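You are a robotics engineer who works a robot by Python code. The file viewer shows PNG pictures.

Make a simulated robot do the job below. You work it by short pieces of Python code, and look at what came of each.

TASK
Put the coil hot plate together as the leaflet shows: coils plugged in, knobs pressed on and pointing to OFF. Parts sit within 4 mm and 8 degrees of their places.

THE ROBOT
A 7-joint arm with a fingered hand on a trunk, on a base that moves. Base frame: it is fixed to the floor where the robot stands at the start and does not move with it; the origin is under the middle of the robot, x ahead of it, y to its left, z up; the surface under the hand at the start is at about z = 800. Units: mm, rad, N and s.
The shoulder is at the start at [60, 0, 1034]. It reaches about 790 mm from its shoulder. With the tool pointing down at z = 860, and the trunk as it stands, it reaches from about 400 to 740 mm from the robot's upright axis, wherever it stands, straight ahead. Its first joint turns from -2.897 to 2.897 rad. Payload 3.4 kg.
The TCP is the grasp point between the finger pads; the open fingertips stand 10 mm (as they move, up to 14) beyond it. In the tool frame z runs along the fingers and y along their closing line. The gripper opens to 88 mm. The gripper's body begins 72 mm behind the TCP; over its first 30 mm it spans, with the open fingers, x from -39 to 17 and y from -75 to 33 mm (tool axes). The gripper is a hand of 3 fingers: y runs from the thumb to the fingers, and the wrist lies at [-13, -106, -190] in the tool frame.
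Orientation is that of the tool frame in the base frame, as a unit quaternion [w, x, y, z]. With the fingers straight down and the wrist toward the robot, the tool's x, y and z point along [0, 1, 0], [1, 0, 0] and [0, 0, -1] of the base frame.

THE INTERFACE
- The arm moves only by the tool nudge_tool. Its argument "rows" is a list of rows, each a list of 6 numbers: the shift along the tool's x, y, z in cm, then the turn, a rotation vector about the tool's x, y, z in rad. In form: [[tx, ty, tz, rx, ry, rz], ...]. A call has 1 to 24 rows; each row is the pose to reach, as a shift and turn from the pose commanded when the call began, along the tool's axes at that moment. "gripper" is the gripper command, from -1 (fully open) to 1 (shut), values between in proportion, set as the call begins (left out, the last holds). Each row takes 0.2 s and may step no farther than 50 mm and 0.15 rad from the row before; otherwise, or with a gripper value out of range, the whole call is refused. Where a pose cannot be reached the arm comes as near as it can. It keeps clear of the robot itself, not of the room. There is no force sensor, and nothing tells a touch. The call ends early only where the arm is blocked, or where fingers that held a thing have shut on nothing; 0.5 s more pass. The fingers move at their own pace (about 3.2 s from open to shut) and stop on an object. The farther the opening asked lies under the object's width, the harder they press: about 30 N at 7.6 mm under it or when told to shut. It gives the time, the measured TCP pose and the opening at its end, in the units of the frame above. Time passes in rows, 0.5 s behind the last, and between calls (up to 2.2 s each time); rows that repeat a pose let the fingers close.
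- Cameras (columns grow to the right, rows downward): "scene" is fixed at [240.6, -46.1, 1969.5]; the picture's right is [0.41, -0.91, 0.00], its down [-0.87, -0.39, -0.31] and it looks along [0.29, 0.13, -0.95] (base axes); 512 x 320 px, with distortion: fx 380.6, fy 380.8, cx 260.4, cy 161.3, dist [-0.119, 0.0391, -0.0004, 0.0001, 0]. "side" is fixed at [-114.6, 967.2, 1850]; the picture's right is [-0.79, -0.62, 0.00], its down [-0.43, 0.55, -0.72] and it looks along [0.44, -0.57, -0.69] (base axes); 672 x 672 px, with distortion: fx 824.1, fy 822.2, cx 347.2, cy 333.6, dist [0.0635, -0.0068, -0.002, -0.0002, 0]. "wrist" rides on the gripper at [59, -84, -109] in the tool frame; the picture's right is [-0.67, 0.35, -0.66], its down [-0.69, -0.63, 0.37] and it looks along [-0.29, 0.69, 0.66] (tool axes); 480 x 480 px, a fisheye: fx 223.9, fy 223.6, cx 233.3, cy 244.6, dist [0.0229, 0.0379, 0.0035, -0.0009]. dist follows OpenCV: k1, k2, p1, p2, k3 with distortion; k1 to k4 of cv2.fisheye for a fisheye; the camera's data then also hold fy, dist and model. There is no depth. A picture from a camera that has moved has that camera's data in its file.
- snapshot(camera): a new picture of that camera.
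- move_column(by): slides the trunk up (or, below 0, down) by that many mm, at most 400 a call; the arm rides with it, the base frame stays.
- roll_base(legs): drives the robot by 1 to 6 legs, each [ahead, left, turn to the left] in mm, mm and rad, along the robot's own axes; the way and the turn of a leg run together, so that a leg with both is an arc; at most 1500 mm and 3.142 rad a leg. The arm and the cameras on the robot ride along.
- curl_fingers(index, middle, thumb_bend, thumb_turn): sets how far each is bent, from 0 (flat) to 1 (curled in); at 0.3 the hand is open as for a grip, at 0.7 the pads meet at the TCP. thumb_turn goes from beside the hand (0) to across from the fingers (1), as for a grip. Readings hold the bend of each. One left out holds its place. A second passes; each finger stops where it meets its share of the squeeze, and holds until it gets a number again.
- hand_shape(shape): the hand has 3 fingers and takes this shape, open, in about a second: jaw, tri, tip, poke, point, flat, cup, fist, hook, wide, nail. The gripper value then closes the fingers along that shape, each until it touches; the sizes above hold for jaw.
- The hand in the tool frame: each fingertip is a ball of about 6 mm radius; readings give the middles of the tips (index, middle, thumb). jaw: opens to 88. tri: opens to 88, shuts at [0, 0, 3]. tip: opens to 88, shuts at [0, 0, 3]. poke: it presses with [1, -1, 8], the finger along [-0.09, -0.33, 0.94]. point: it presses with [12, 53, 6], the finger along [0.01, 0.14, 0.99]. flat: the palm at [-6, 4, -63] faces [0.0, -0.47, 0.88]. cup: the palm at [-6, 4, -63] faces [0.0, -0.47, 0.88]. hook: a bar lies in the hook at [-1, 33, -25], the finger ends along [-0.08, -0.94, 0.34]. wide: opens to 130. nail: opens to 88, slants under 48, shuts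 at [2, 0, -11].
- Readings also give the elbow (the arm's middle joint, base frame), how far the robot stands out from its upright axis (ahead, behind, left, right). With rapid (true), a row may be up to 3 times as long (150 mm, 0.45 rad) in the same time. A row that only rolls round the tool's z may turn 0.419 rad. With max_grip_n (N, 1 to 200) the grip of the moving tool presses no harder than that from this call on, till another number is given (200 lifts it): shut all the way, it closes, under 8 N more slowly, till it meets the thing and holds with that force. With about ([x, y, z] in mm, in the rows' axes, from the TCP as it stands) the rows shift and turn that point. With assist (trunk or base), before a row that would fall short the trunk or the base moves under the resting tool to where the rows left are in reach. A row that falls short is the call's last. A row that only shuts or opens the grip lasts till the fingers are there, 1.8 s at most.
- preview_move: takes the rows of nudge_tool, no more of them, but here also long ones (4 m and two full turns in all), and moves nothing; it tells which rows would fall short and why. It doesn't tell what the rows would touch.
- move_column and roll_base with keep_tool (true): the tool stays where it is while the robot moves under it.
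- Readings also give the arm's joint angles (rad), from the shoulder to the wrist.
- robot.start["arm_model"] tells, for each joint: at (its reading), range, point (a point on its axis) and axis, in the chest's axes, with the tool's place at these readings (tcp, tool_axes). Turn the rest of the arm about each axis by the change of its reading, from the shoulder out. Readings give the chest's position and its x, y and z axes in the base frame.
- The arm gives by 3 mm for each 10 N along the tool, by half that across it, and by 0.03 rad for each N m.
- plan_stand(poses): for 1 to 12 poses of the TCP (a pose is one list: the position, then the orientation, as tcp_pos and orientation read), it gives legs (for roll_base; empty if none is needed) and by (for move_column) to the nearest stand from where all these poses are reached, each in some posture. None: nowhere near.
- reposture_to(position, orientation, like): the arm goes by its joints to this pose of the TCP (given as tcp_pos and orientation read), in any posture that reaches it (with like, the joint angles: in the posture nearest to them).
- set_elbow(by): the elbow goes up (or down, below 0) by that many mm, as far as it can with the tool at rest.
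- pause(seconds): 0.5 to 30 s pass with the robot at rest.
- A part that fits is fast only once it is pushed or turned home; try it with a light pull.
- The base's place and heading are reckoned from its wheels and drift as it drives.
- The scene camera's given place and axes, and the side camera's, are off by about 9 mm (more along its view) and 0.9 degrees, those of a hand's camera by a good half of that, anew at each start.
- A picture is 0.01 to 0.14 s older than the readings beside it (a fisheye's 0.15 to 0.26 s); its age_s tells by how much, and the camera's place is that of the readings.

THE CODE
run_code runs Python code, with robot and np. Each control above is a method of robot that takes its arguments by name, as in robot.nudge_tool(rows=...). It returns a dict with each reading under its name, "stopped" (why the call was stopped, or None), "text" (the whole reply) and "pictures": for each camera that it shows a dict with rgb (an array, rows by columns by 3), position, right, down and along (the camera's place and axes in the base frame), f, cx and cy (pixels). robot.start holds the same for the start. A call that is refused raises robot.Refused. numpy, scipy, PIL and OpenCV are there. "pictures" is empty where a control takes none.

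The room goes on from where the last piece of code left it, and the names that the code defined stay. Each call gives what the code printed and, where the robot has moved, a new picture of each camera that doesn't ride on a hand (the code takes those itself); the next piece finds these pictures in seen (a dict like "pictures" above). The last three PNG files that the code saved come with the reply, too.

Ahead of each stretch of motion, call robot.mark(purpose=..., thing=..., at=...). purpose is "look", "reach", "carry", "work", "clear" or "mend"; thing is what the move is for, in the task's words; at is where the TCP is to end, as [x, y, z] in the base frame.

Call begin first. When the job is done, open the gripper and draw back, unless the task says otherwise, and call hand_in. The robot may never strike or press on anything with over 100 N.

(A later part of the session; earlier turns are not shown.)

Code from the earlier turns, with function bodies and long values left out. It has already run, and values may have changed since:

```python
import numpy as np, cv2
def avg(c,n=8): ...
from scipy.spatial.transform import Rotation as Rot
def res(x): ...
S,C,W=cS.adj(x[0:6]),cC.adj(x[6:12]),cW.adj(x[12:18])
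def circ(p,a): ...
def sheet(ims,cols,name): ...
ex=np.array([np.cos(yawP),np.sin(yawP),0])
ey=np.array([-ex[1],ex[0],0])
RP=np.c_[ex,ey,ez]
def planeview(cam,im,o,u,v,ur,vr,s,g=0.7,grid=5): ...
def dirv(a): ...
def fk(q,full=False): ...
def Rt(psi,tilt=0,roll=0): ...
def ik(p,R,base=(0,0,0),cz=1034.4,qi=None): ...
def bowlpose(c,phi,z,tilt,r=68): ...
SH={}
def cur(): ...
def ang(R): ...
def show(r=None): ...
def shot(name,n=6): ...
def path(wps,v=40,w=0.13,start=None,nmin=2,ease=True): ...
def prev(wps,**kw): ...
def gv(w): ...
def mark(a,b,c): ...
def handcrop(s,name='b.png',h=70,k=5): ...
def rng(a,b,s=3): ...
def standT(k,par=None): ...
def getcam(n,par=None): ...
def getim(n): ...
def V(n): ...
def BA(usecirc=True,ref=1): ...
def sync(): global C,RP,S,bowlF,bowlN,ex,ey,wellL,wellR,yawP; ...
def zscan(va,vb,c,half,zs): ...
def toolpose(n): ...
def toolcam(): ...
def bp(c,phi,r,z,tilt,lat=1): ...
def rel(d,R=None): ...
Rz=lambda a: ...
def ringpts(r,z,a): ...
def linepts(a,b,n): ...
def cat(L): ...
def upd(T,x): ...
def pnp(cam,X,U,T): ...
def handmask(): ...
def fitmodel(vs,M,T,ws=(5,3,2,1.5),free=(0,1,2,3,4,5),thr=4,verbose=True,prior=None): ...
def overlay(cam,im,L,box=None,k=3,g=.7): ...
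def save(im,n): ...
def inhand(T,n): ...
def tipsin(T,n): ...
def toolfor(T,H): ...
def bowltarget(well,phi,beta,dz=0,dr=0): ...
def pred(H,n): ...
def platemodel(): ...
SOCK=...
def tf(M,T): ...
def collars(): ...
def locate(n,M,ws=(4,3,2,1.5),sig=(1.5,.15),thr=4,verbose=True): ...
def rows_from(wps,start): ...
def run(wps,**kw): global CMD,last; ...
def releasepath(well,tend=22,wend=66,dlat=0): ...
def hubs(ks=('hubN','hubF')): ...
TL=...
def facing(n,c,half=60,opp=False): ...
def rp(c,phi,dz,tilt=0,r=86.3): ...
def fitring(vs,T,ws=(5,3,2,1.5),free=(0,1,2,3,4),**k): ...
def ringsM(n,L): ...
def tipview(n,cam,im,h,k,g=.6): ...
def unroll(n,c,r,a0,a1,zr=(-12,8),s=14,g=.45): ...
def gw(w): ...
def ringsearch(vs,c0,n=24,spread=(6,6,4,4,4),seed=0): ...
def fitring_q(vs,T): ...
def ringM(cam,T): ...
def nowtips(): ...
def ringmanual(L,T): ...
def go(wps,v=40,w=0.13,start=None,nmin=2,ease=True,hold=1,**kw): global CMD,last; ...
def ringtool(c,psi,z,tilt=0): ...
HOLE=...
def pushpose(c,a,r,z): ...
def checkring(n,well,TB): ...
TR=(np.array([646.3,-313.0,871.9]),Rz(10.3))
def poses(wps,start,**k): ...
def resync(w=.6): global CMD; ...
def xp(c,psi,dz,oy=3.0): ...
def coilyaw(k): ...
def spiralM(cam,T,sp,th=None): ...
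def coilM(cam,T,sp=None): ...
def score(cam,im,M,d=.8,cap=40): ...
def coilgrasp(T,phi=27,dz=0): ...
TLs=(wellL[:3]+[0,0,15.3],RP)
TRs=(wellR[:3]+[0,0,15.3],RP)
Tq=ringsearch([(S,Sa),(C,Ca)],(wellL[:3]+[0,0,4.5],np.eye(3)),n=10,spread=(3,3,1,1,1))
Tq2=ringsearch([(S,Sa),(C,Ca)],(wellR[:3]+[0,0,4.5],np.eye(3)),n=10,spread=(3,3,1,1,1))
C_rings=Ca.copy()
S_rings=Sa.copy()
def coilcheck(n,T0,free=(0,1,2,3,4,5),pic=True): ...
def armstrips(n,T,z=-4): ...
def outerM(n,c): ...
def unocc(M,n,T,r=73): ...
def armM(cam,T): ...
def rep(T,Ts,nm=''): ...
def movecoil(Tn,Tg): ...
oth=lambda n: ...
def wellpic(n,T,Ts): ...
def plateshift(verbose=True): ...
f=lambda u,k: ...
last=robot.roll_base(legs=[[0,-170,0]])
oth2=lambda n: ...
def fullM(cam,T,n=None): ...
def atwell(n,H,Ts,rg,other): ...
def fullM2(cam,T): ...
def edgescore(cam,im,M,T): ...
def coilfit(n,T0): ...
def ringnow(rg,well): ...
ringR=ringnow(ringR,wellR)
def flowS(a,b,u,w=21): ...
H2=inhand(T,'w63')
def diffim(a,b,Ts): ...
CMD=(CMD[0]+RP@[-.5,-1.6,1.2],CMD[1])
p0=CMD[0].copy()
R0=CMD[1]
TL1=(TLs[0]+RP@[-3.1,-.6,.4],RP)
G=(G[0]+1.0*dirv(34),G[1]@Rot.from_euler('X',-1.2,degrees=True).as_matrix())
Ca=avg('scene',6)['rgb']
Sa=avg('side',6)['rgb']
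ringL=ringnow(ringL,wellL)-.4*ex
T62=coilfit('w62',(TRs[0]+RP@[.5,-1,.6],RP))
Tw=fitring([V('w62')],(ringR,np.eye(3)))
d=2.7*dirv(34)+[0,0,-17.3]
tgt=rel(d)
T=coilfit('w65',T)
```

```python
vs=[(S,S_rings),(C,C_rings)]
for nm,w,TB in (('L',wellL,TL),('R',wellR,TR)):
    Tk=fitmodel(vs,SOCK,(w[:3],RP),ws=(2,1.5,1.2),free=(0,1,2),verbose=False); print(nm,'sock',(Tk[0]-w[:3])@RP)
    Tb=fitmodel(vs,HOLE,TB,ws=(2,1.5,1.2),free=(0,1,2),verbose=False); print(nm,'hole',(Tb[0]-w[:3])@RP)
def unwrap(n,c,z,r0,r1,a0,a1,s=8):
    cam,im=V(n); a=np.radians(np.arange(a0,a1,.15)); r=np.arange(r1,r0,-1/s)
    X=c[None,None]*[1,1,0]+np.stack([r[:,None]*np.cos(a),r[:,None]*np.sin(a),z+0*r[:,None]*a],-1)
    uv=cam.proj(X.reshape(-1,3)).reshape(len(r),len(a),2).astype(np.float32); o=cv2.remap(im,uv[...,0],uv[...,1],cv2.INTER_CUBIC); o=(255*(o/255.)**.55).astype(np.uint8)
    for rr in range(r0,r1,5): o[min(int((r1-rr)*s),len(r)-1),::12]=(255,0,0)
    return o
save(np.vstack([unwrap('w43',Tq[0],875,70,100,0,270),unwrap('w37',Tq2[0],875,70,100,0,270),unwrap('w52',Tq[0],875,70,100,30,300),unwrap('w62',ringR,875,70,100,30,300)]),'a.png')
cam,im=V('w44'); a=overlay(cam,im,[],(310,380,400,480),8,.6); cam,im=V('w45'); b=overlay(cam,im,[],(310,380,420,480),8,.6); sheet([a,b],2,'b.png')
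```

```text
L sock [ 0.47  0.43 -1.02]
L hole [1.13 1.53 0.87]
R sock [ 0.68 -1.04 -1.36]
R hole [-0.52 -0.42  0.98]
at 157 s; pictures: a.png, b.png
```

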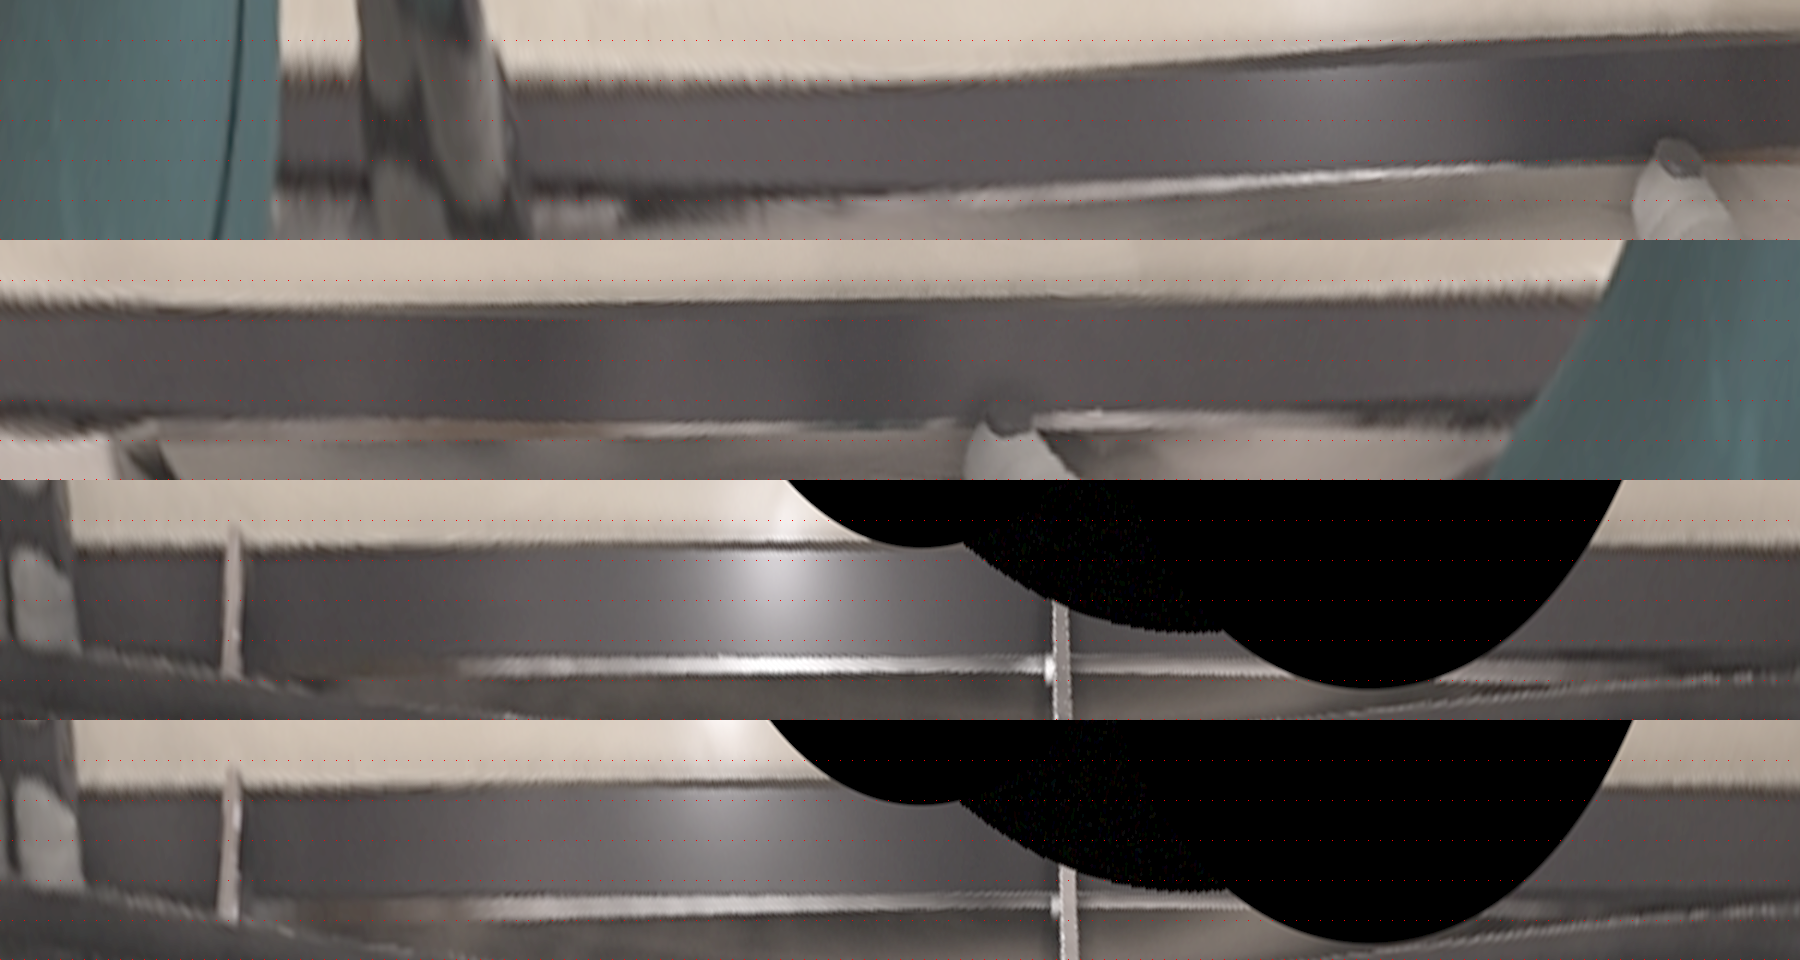

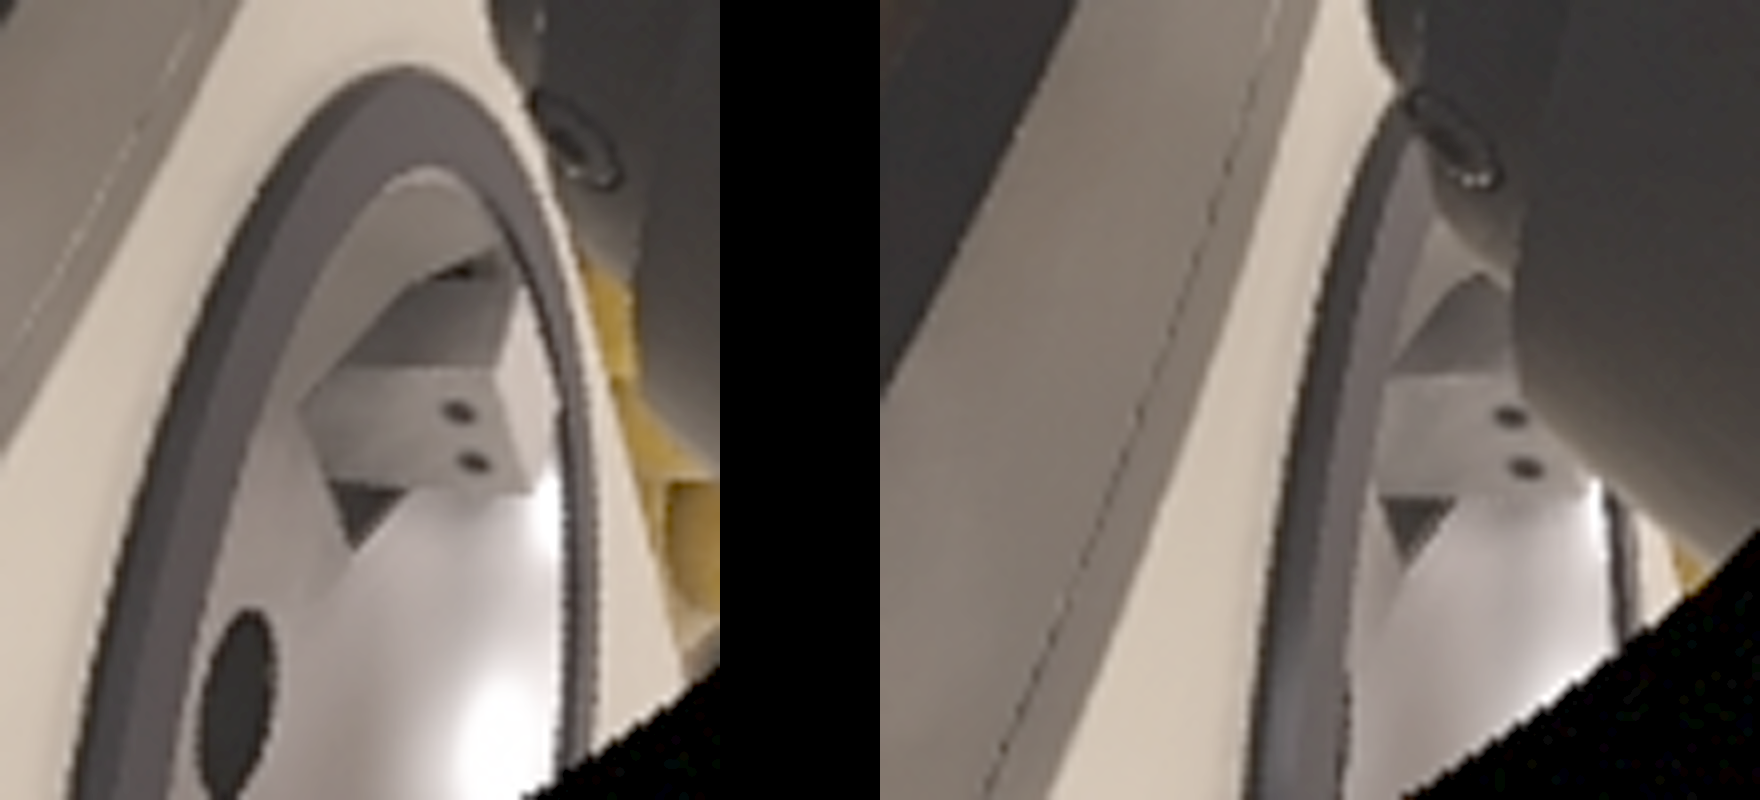

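```python
run([CMD]*5,gripper=1.0,max_grip_n=18)
s=shot('w66',4); T=coilfit('w66',T); rep(T,TLs); z=tipsin(T,'w66'); print(z); H1=inhand(T,'w66')
assert 27<last['grip_width']<42 and z[:,2].max()<1.0
x0=((fitmodel([(S,s['S'],coilM(S,TL1))],None,(TLs[0]+RP@[-1.5,0,.4],RP),ws=(2,1.5),free=(0,1),verbose=False)[0]-TLs[0])@RP)[0]; print(x0)
p0=CMD[0].copy(); R0=CMD[1]; dx=-20-x0
mark('mend','coil',p0+RP@[dx-1,0,18])
go([(p0+RP@[dx/2,0,.8],R0),(p0+RP@[dx+1.5,0,1.5],R0),(p0+RP@[dx-1,0,7],R0),(p0+RP@[dx-2,0,22],R0)],v=6,hold=2)
othL=lambda n: unocc(outerM(n,ringR),n,TRs)
ringL=ringnow(ringL,wellL)
T,H1=atwell('w67',H1,TLs,ringL,othL); wellpic('w67',T,TLs)
```

```text
t 159.0 tcp [659.8 -52.4 888.8] ang [38.41 -0.87  0.04] w 32.4 stop None
  q [ 1.2   0.97  1.25  1.77 -0.77  0.56 -0.34] tips [[5.0, 17.0, 3.1], [-9.9, 17.8, 3.4], [0.3, -31.1, 3.3]] bend [0.6  0.6  0.53 1.  ] chest [ 112.7  -71.4 1032.6]
 hub [-1.41 -0.51  2.07] tip [-1.38 -0.49  2.19] ypr [ 0.03 -0.1  -0.05] armz [2.09 1.92 2.21]
[[71.62 34.76 -2.1 ]
 [73.06 22.98 -2.43]
 [23.4  30.43 -3.09]]
-1.7539163559558872
t 161.0 tcp [639.5 -54.2 910.3] ang [38.3  -1.18  0.19] w 31.7 stop None
  q [ 1.29  0.91  1.33  1.85 -0.73  0.57 -0.34] tips [[5.0, 17.0, 3.1], [-9.9, 17.8, 3.4], [0.3, -31.1, 3.3]] bend [0.6  0.59 0.53 1.  ] chest [ 112.8  -71.4 1032.6]
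ring then [1.44 0.37 4.5 ] now [2.03 0.77 4.5 ]
inhand [  0.07 -54.76   2.05] [[71.9, 35.0, -2.9], [73.2, 23.2, -3.3], [23.6, 31.6, -1.9]]
loc w67 [-0.67  0.65  1.88  0.19  0.04 -0.06] n 150 med 0.11 tcp [640.51 -50.86 909.11] [38.62 -1.27  0.07]
wrist hub [-20.03  -0.74  19.89] tip [-19.37   0.11  22.69] ypr [ 0.32 -2.33  1.51] armz [23.56 16.43 19.68]
tcp-cmd [ 0.39  1.75 -2.  ]
side hub [-19.58  -1.51  19.89] tip [-18.92  -0.66  22.69] ypr [ 0.32 -2.33  1.51] armz [23.56 16.43 19.68]
at 161 s; pictures: scene, side, a.png, b.png
```

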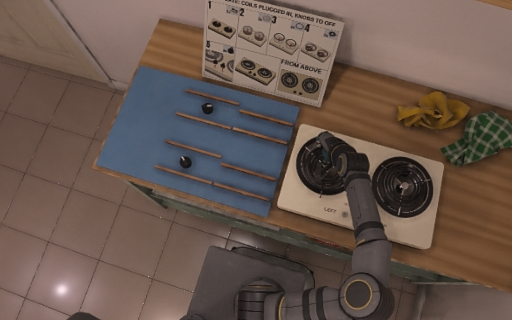

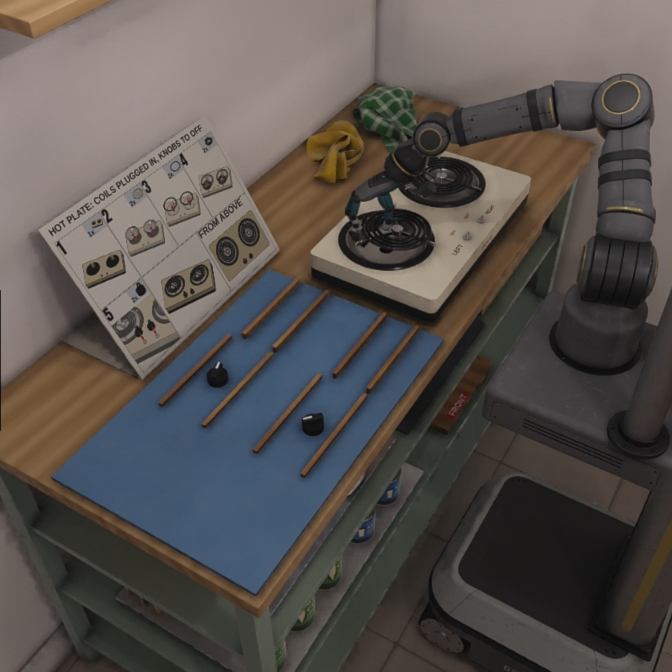

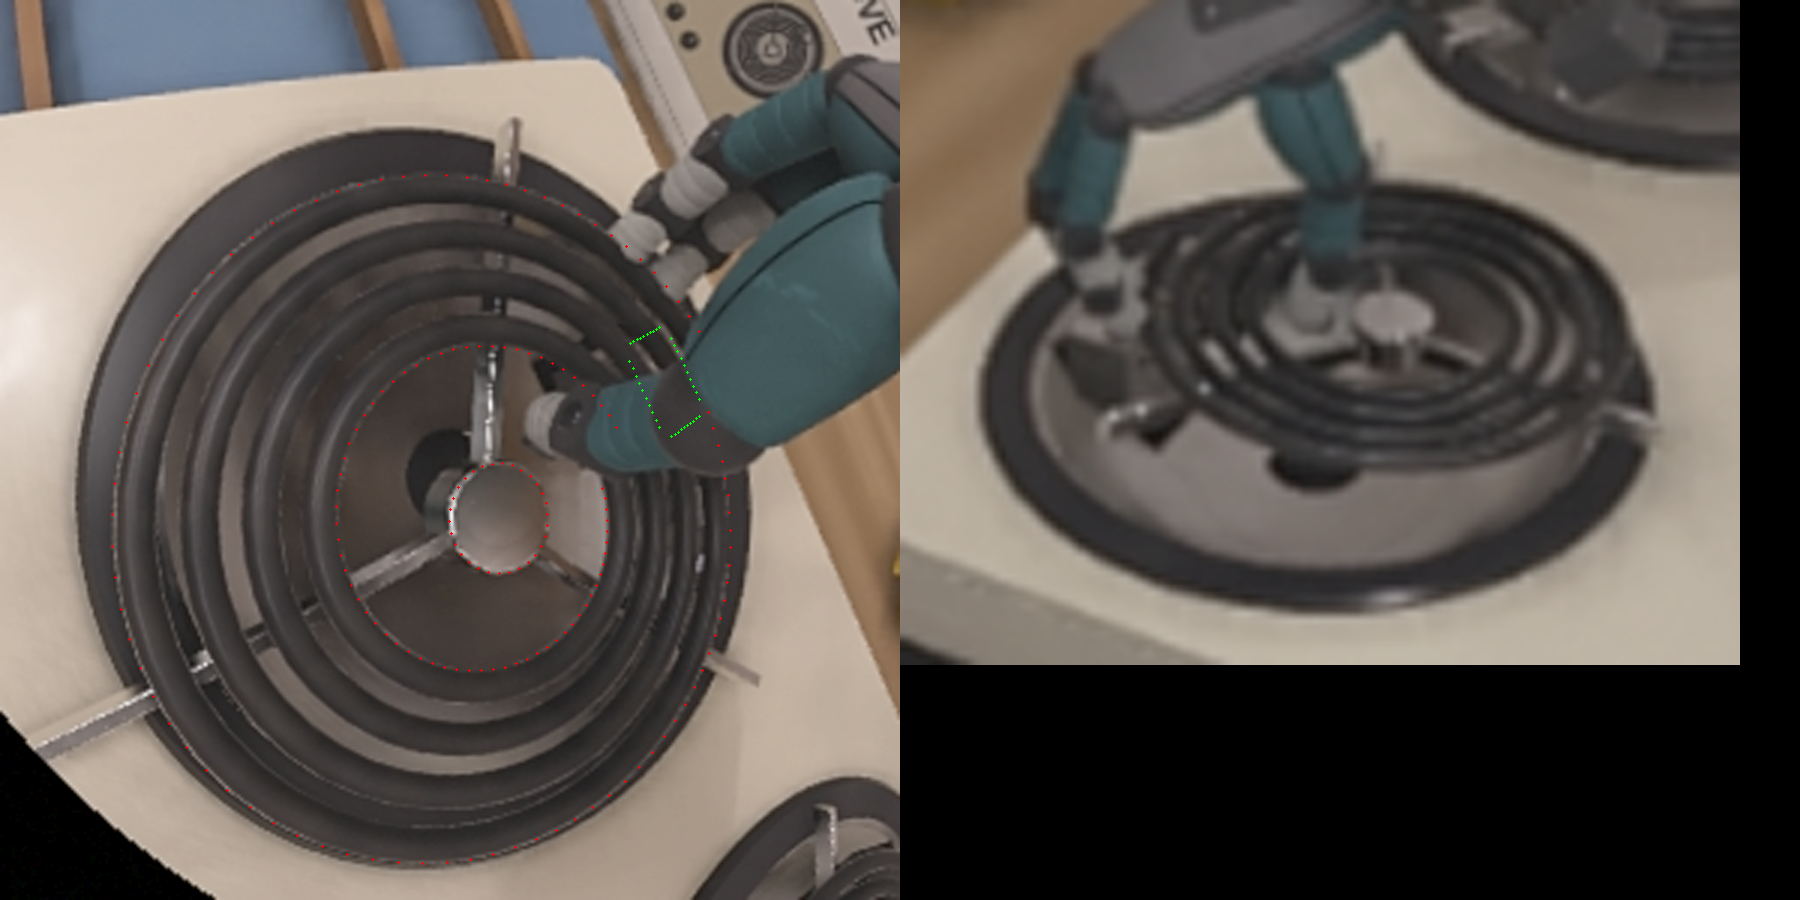

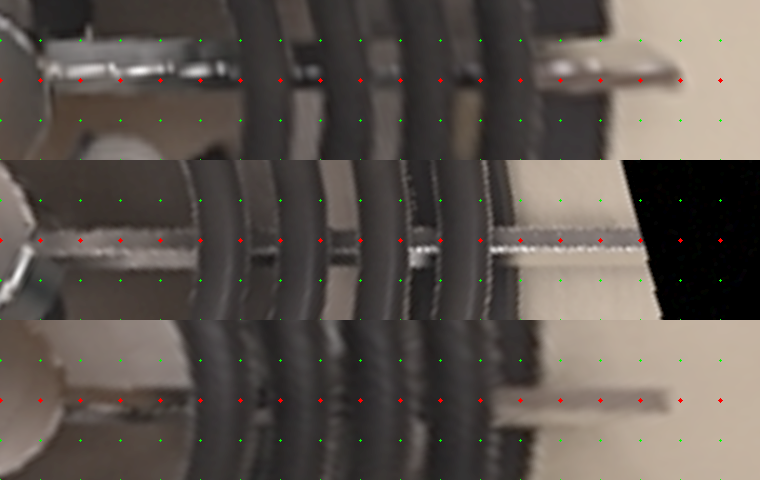

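```python
Tn=(TLs[0]+RP@[-20,-.5,20.8],T[1])
Rm=RP@Rot.from_euler('YX',[-.3,.2],degrees=True).as_matrix()
tgt=movecoil(Tn,(TLs[0]+RP@[-19,.2,0.4],Rm)); print(tgt[0]-CMD[0],ang(tgt[1]))
mark('mend','coil',tgt[0])
go([tgt],v=8,hold=2)
T,H1=atwell('w68',H1,TLs,ringL,othL); wellpic('w68',T,TLs)
```

```text
[  1.2    0.65 -22.65] [38.19  1.22 -0.08]
t 162.4 tcp [644.1 -52.8 888.3] ang [38.05  1.39 -0.29] w 31.7 stop None
  q [ 1.22  0.9   1.25  1.83 -0.76  0.56 -0.31] tips [[5.0, 17.0, 3.1], [-9.9, 17.8, 3.4], [0.3, -31.1, 3.3]] bend [0.6  0.59 0.53 1.  ] chest [ 112.9  -71.4 1032.6]
inhand [ -0.55 -54.54   1.84] [[71.7, 34.9, -2.2], [72.9, 23.1, -2.3], [23.4, 32.5, -1.7]]
loc w68 [ 0.55  0.26  1.09  0.11  0.12 -0.11] n 189 med 0.17 tcp [643.24 -49.32 889.06] [38.02  1.32 -0.41]
wrist hub [-16.98   0.44   2.52] tip [-17.2    0.81   1.72] ypr [ 0.34  0.67 -0.11] armz [1.88 3.52 2.17]
tcp-cmd [2.02 2.45 0.6 ]
side hub [-18.04   1.18   2.52] tip [-18.25   1.54   1.72] ypr [ 0.34  0.67 -0.11] armz [1.88 3.52 2.17]
at 162 s; pictures: scene, side, a.png, b.png
```

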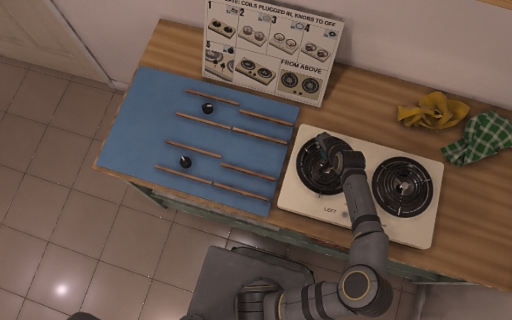

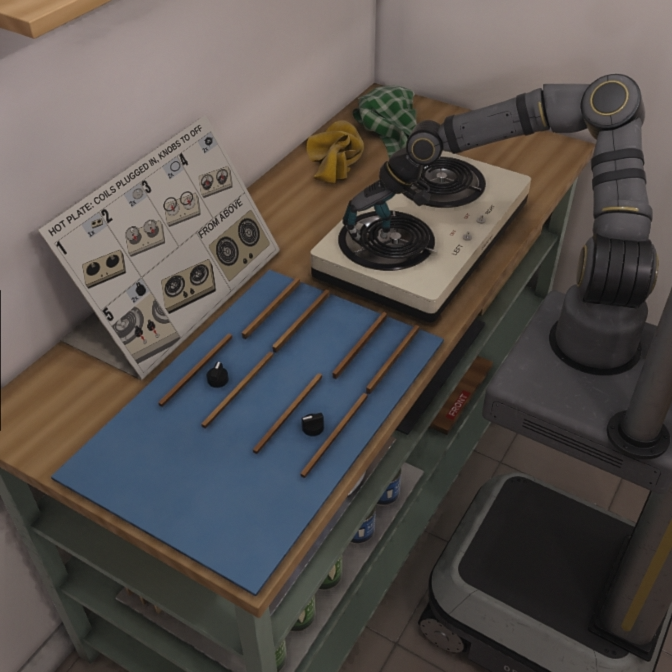

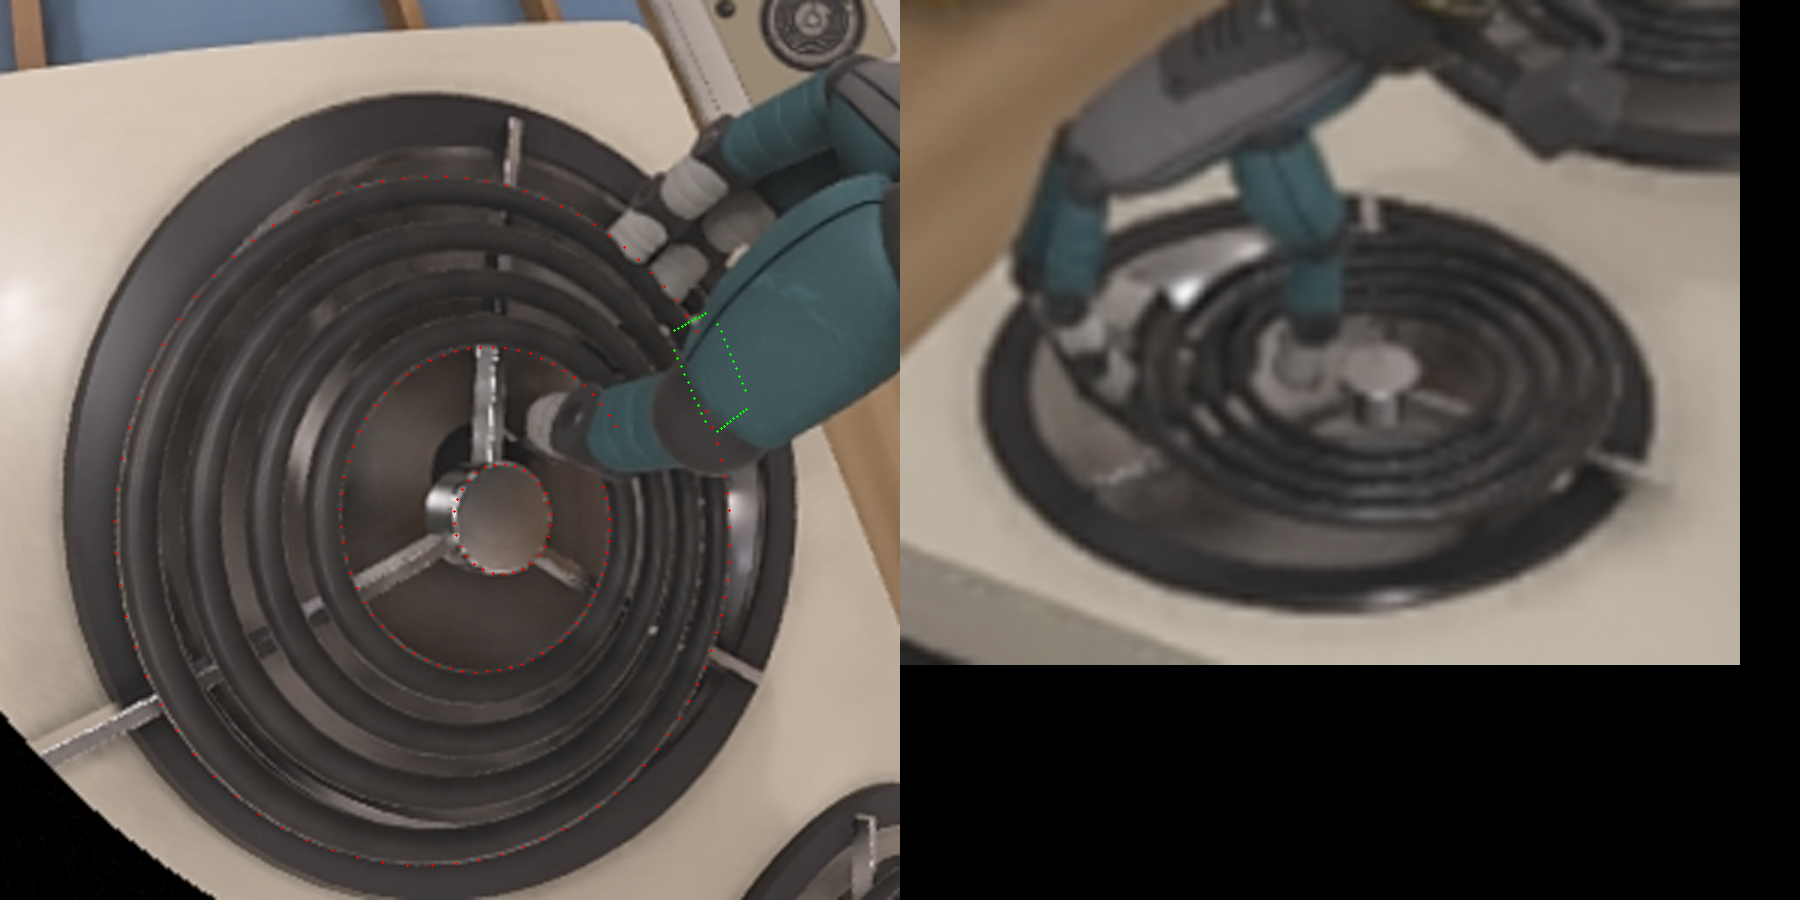

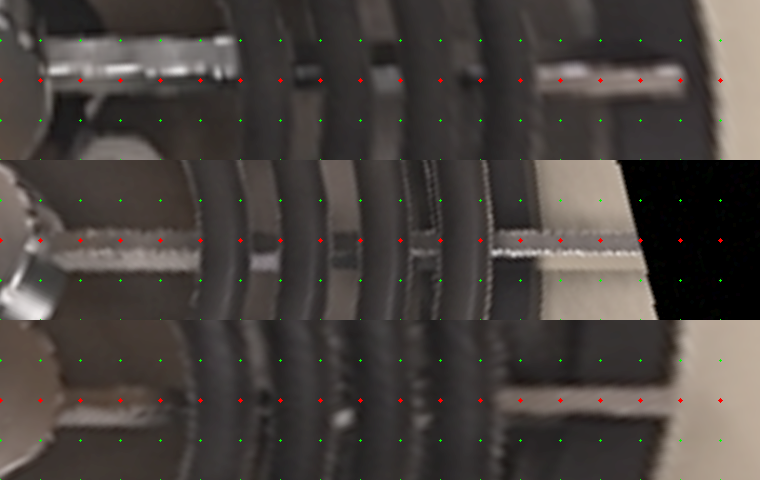

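```python
Tn=(TLs[0]+RP@[-17.7,.5,2.1],T[1])
Rm=RP@Rot.from_euler('Y',.3,degrees=True).as_matrix()
W=[movecoil(Tn,(TLs[0]+RP@[x,.1,0.2],Rm)) for x in (-17.3,-16,-13.5,-10,-6.5,-3,0,3,5.5,8,8,8)]
mark('work','coil',W[-1][0])
run(W)
ringL=ringnow(ringL,wellL)
s=shot('w69',2); H1=inhand((TLs[0]+[0,0,.5],RP),'w69'); H1=(np.array([1,-57.5,1.]),H1[1])
T,H1=atwell('w69',H1,TLs,ringL,othL); wellpic('w69',T,TLs)
```

```text
t 164.9 tcp [664.5 -50.8 887.1] ang [38.05  1.44 -0.19] w 31.6 stop None
  q [ 1.14  0.95  1.21  1.72 -0.76  0.59 -0.33] tips [[4.3, 14.0, 3.3], [-9.4, 15.7, 3.2], [1.5, -32.8, 2.9]] bend [0.62 0.61 0.52 0.99] chest [ 111.5  -70.1 1033.5]
ring then [1.44 0.37 4.5 ] now [2.06 0.89 4.5 ]
inhand [  2.11 -56.15   1.56] [[70.1, 33.3, -3.1], [72.7, 22.4, -3.1], [23.3, 30.0, -1.8]]
loc w69 [-0.36 -0.2   1.07  0.06  0.12 -0.03] n 135 med 0.1 tcp [663.53 -48.26 887.37] [38.09  1.28 -0.28]
wrist hub [0.57 0.35 1.09] tip [ 0.61 -0.61  1.27] ypr [-0.68 -0.15 -0.5 ] armz [0.57 0.87 1.84]
tcp-cmd [-3.57  1.61  0.47]
side hub [-0.34  0.98  1.09] tip [-0.3   0.02  1.27] ypr [-0.68 -0.15 -0.5 ] armz [0.57 0.87 1.84]
at 165 s; pictures: scene, side, a.png, b.png
```

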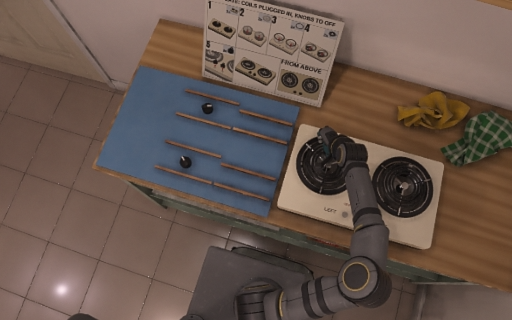

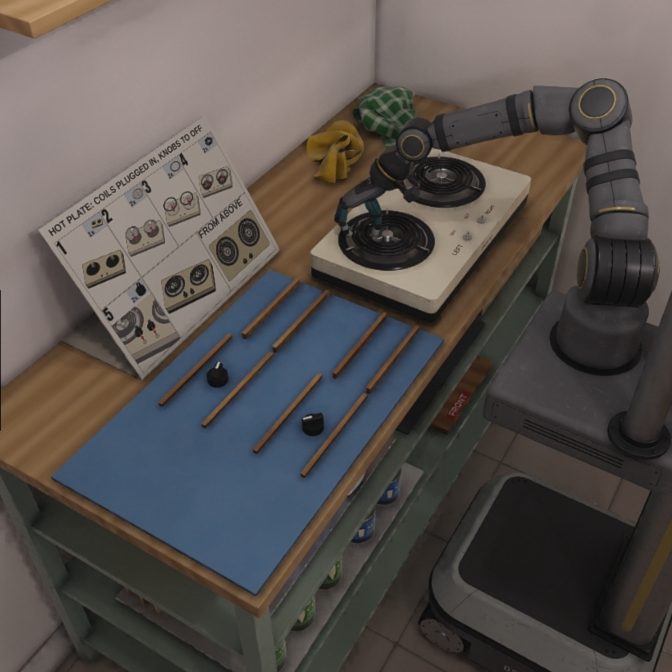

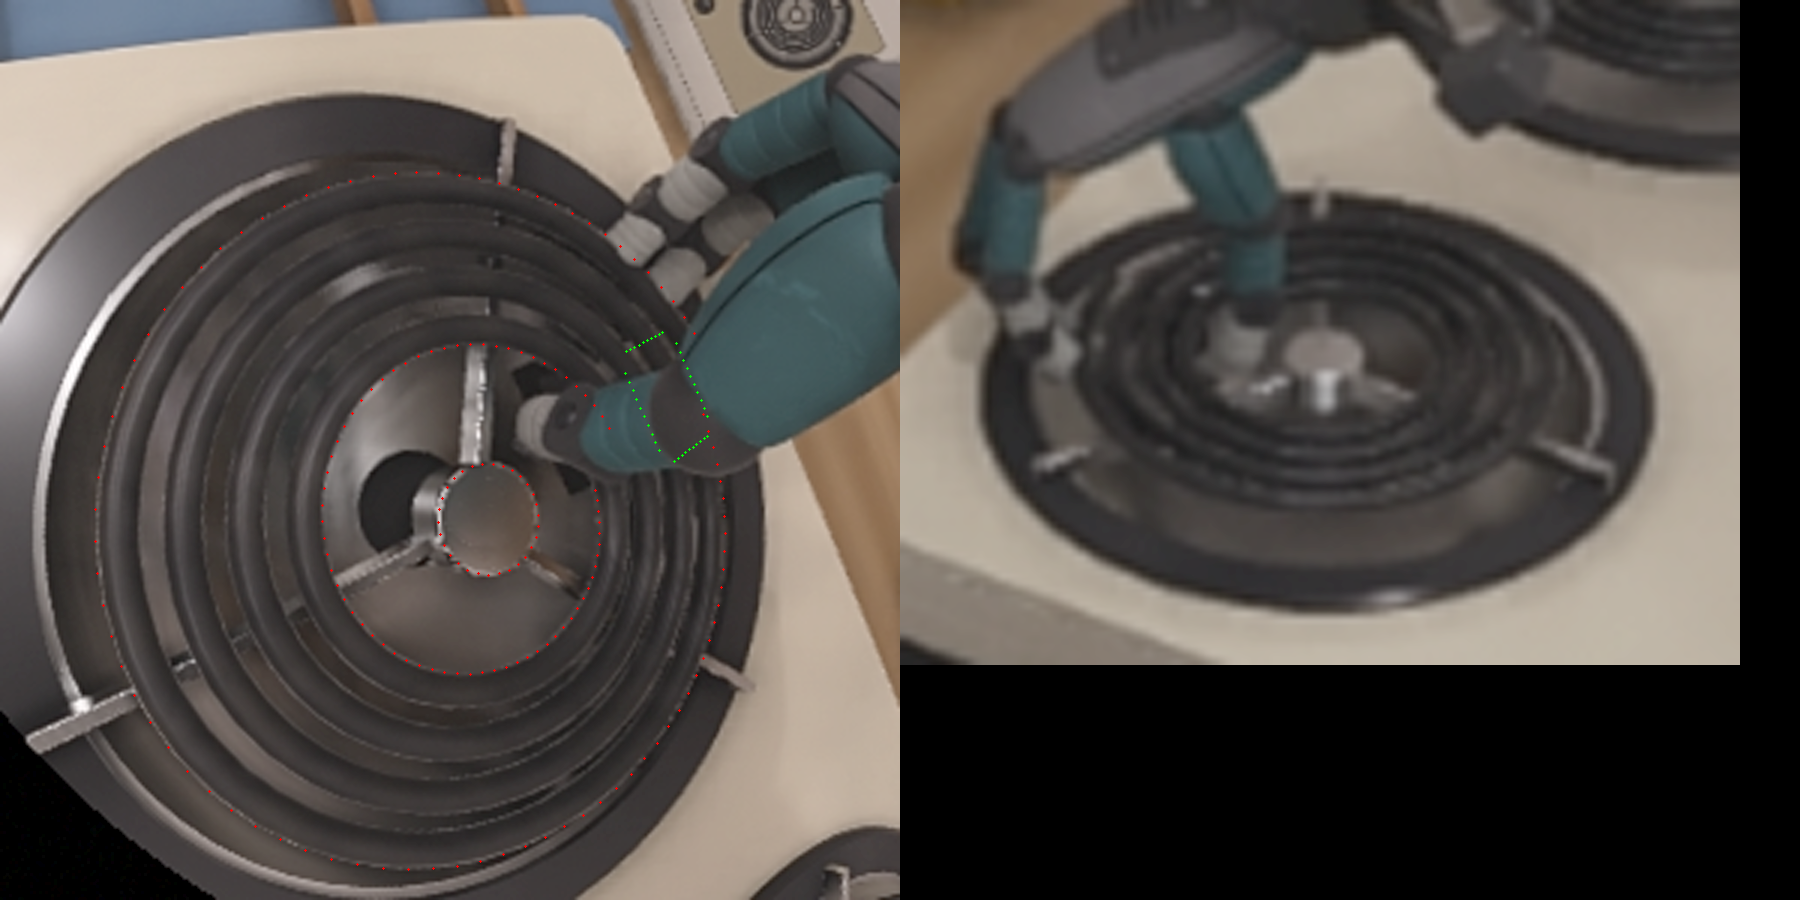

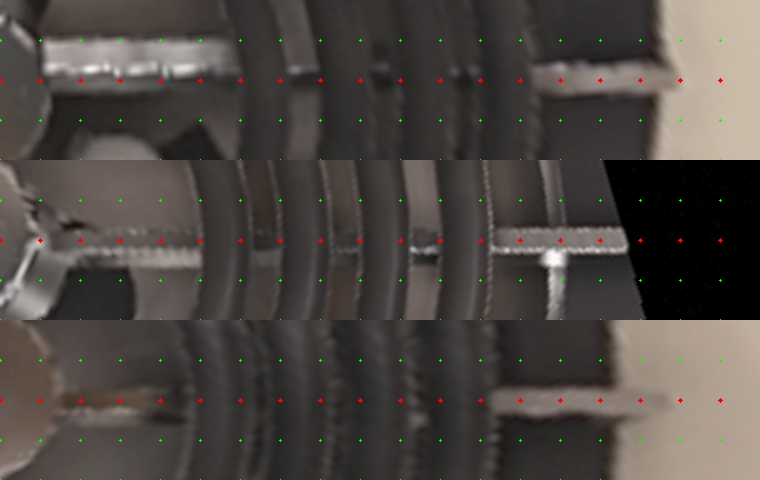

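```python
p0=CMD[0].copy(); R0=CMD[1]; pHomeL=p0.copy()
mark('work','coil',p0+RP@[-12,0,0])
run([(p0+RP@np.array([x,0,0]),R0) for x in (-5,-9,-12,-12,-12)])
H1=(np.array([-1.,-54.3,1.3]),H1[1])
T,H1=atwell('w70',H1,TLs,ringL,othL); wellpic('w70',T,TLs)
for k in ('w69','w70'): rep(fitmodel([(S,SH[k]['S'],coilM(S,TLs))],None,(TLs[0]+[0,0,.4],RP),ws=(2,1.5),free=(0,1),verbose=False),TLs,k)
sheet([diffim('w69','w70',TLs),diffim('w62','w63',TRs)],2,'b.png')
```

```text
t 166.4 tcp [654.9 -53.3 887.7] ang [37.79  0.98 -0.35] w 29.9 stop None
  q [ 1.19  0.95  1.24  1.77 -0.79  0.57 -0.3 ] tips [[4.7, 18.2, 4.2], [-9.6, 18.3, 3.4], [-1.4, -31.5, 2.7]] bend [0.59 0.59 0.53 1.  ] chest [ 113.2  -70.  1034.5]
inhand [ -0.84 -53.87   1.71] [[72.2, 34.0, -3.4], [72.7, 22.7, -2.6], [22.4, 28.2, -1.3]]
loc w70 [-0.35  1.46  2.01  0.05  0.17  0.07] n 160 med 0.11 tcp [655.32 -50.02 887.62] [37.98  0.8  -0.45]
wrist hub [-4.37 -1.63  0.71] tip [-4.35 -0.43  0.84] ypr [ 1.11 -0.11 -0.4 ] armz [0.28 0.55 1.3 ]
tcp-cmd [0.07 0.9  0.72]
side hub [-5.1  -1.11  0.71] tip [-5.08  0.09  0.84] ypr [ 1.11 -0.11 -0.4 ] armz [0.28 0.55 1.3 ]
w69 hub [0.   0.42 0.4 ] tip [0.   0.42 0.4 ] ypr [0. 0. 0.] armz [0.4 0.4 0.4]
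w70 hub [-4.79 -1.16  0.4 ] tip [-4.79 -1.16  0.4 ] ypr [0. 0. 0.] armz [0.4 0.4 0.4]
at 166 s; pictures: scene, side, a.png, b.png
```

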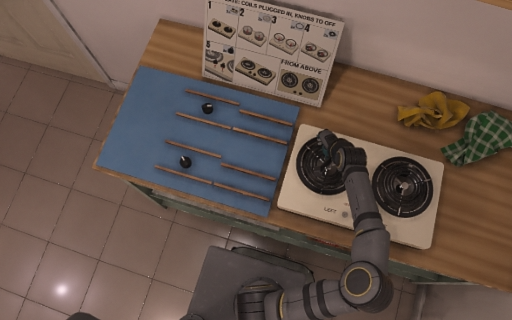

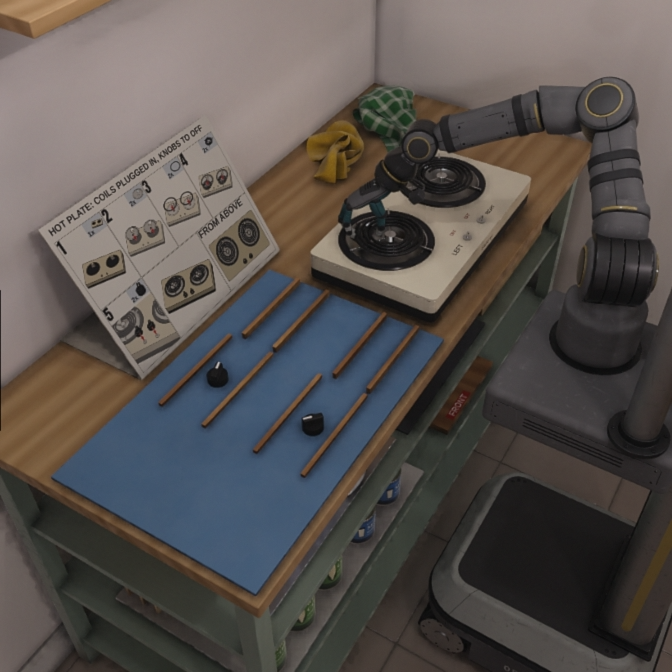

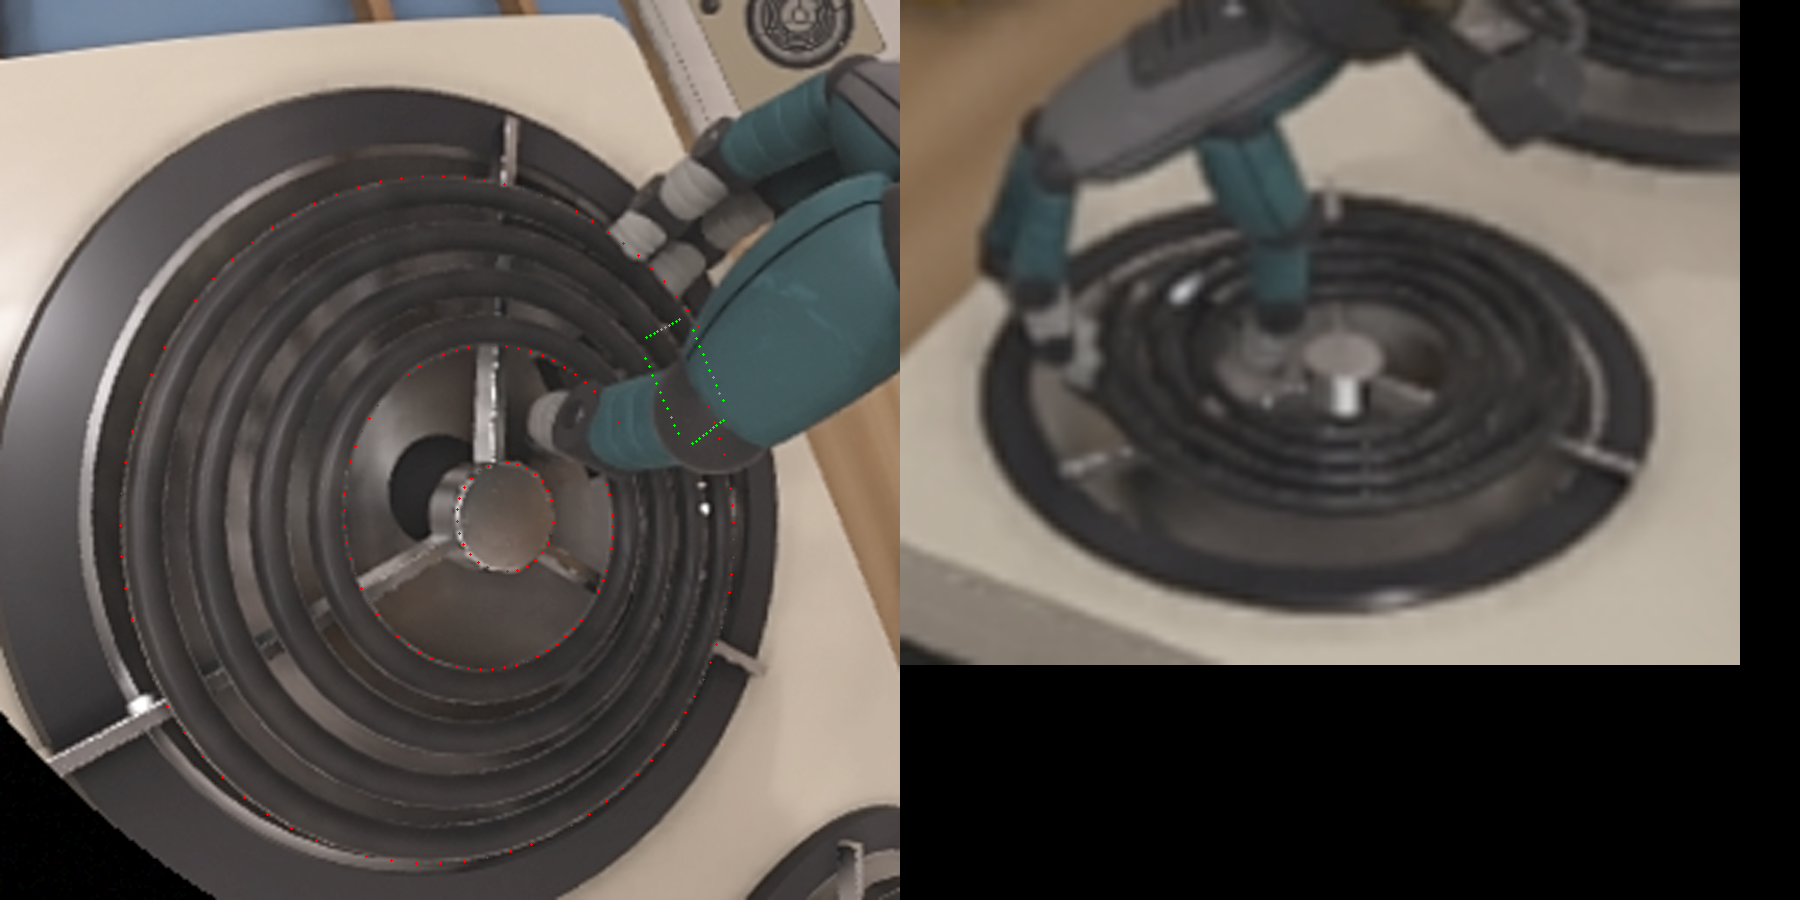

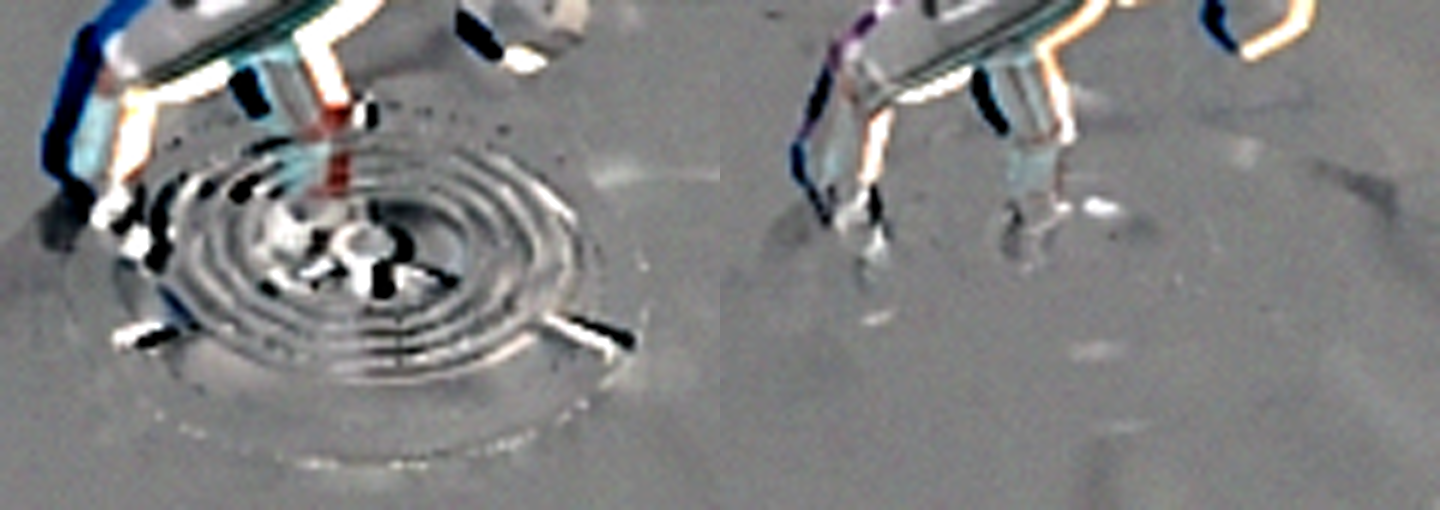

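```python
sheet([diffim('w52','w69',TLs),diffim('w51','w69',TLs),diffim('w53','w69',TLs),diffim('w63','w70',TRs)],2,'a.png')
TT={}; L=[]
for k,Ts in [('w51',TLs),('w52',TLs),('w53',TLs),('w69',TLs),('w62',TRs),('w63',TRs)]:
    Tk=coilfit(k,(Ts[0]+RP@[.3,-.5,.6],RP)); TT[k]=Tk; cam,im=V(k)
    o=planeview(cam,im,np.r_[Tk[0][:2],870.65],-ey,ex,(-130,130),(85,135),5,g=.9,grid=10); L.append(o); rep(Tk,Ts,k)
save(np.vstack(L),'b.png')
```

```text
w51 hub [ 0.02 -0.22  1.05] tip [-0.04 -1.06  0.82] ypr [-0.57  0.19 -0.49] armz [0.28 1.33 1.54]
w52 hub [ 0.08 -0.48  0.91] tip [ 0.14 -0.93  1.13] ypr [-0.23 -0.18 -0.54] armz [0.35 0.65 1.74]
w53 hub [-0.14 -0.66  0.74] tip [ 0.02 -0.71  1.34] ypr [ 0.11 -0.51 -0.58] armz [ 0.36 -0.02  1.86]
w69 hub [0.57 0.35 1.09] tip [ 0.61 -0.61  1.26] ypr [-0.68 -0.14 -0.49] armz [0.57 0.88 1.83]
w62 hub [ 0.77 -1.31  0.59] tip [ 0.88 -1.2   1.05] ypr [ 0.24 -0.38 -0.58] armz [0.13 0.03 1.62]
w63 hub [ 0.77 -1.3   0.5 ] tip [ 0.82 -1.27  0.68] ypr [ 0.19 -0.15 -0.63] armz [-0.2   0.29  1.42]
at 166 s; pictures: a.png, b.png
```

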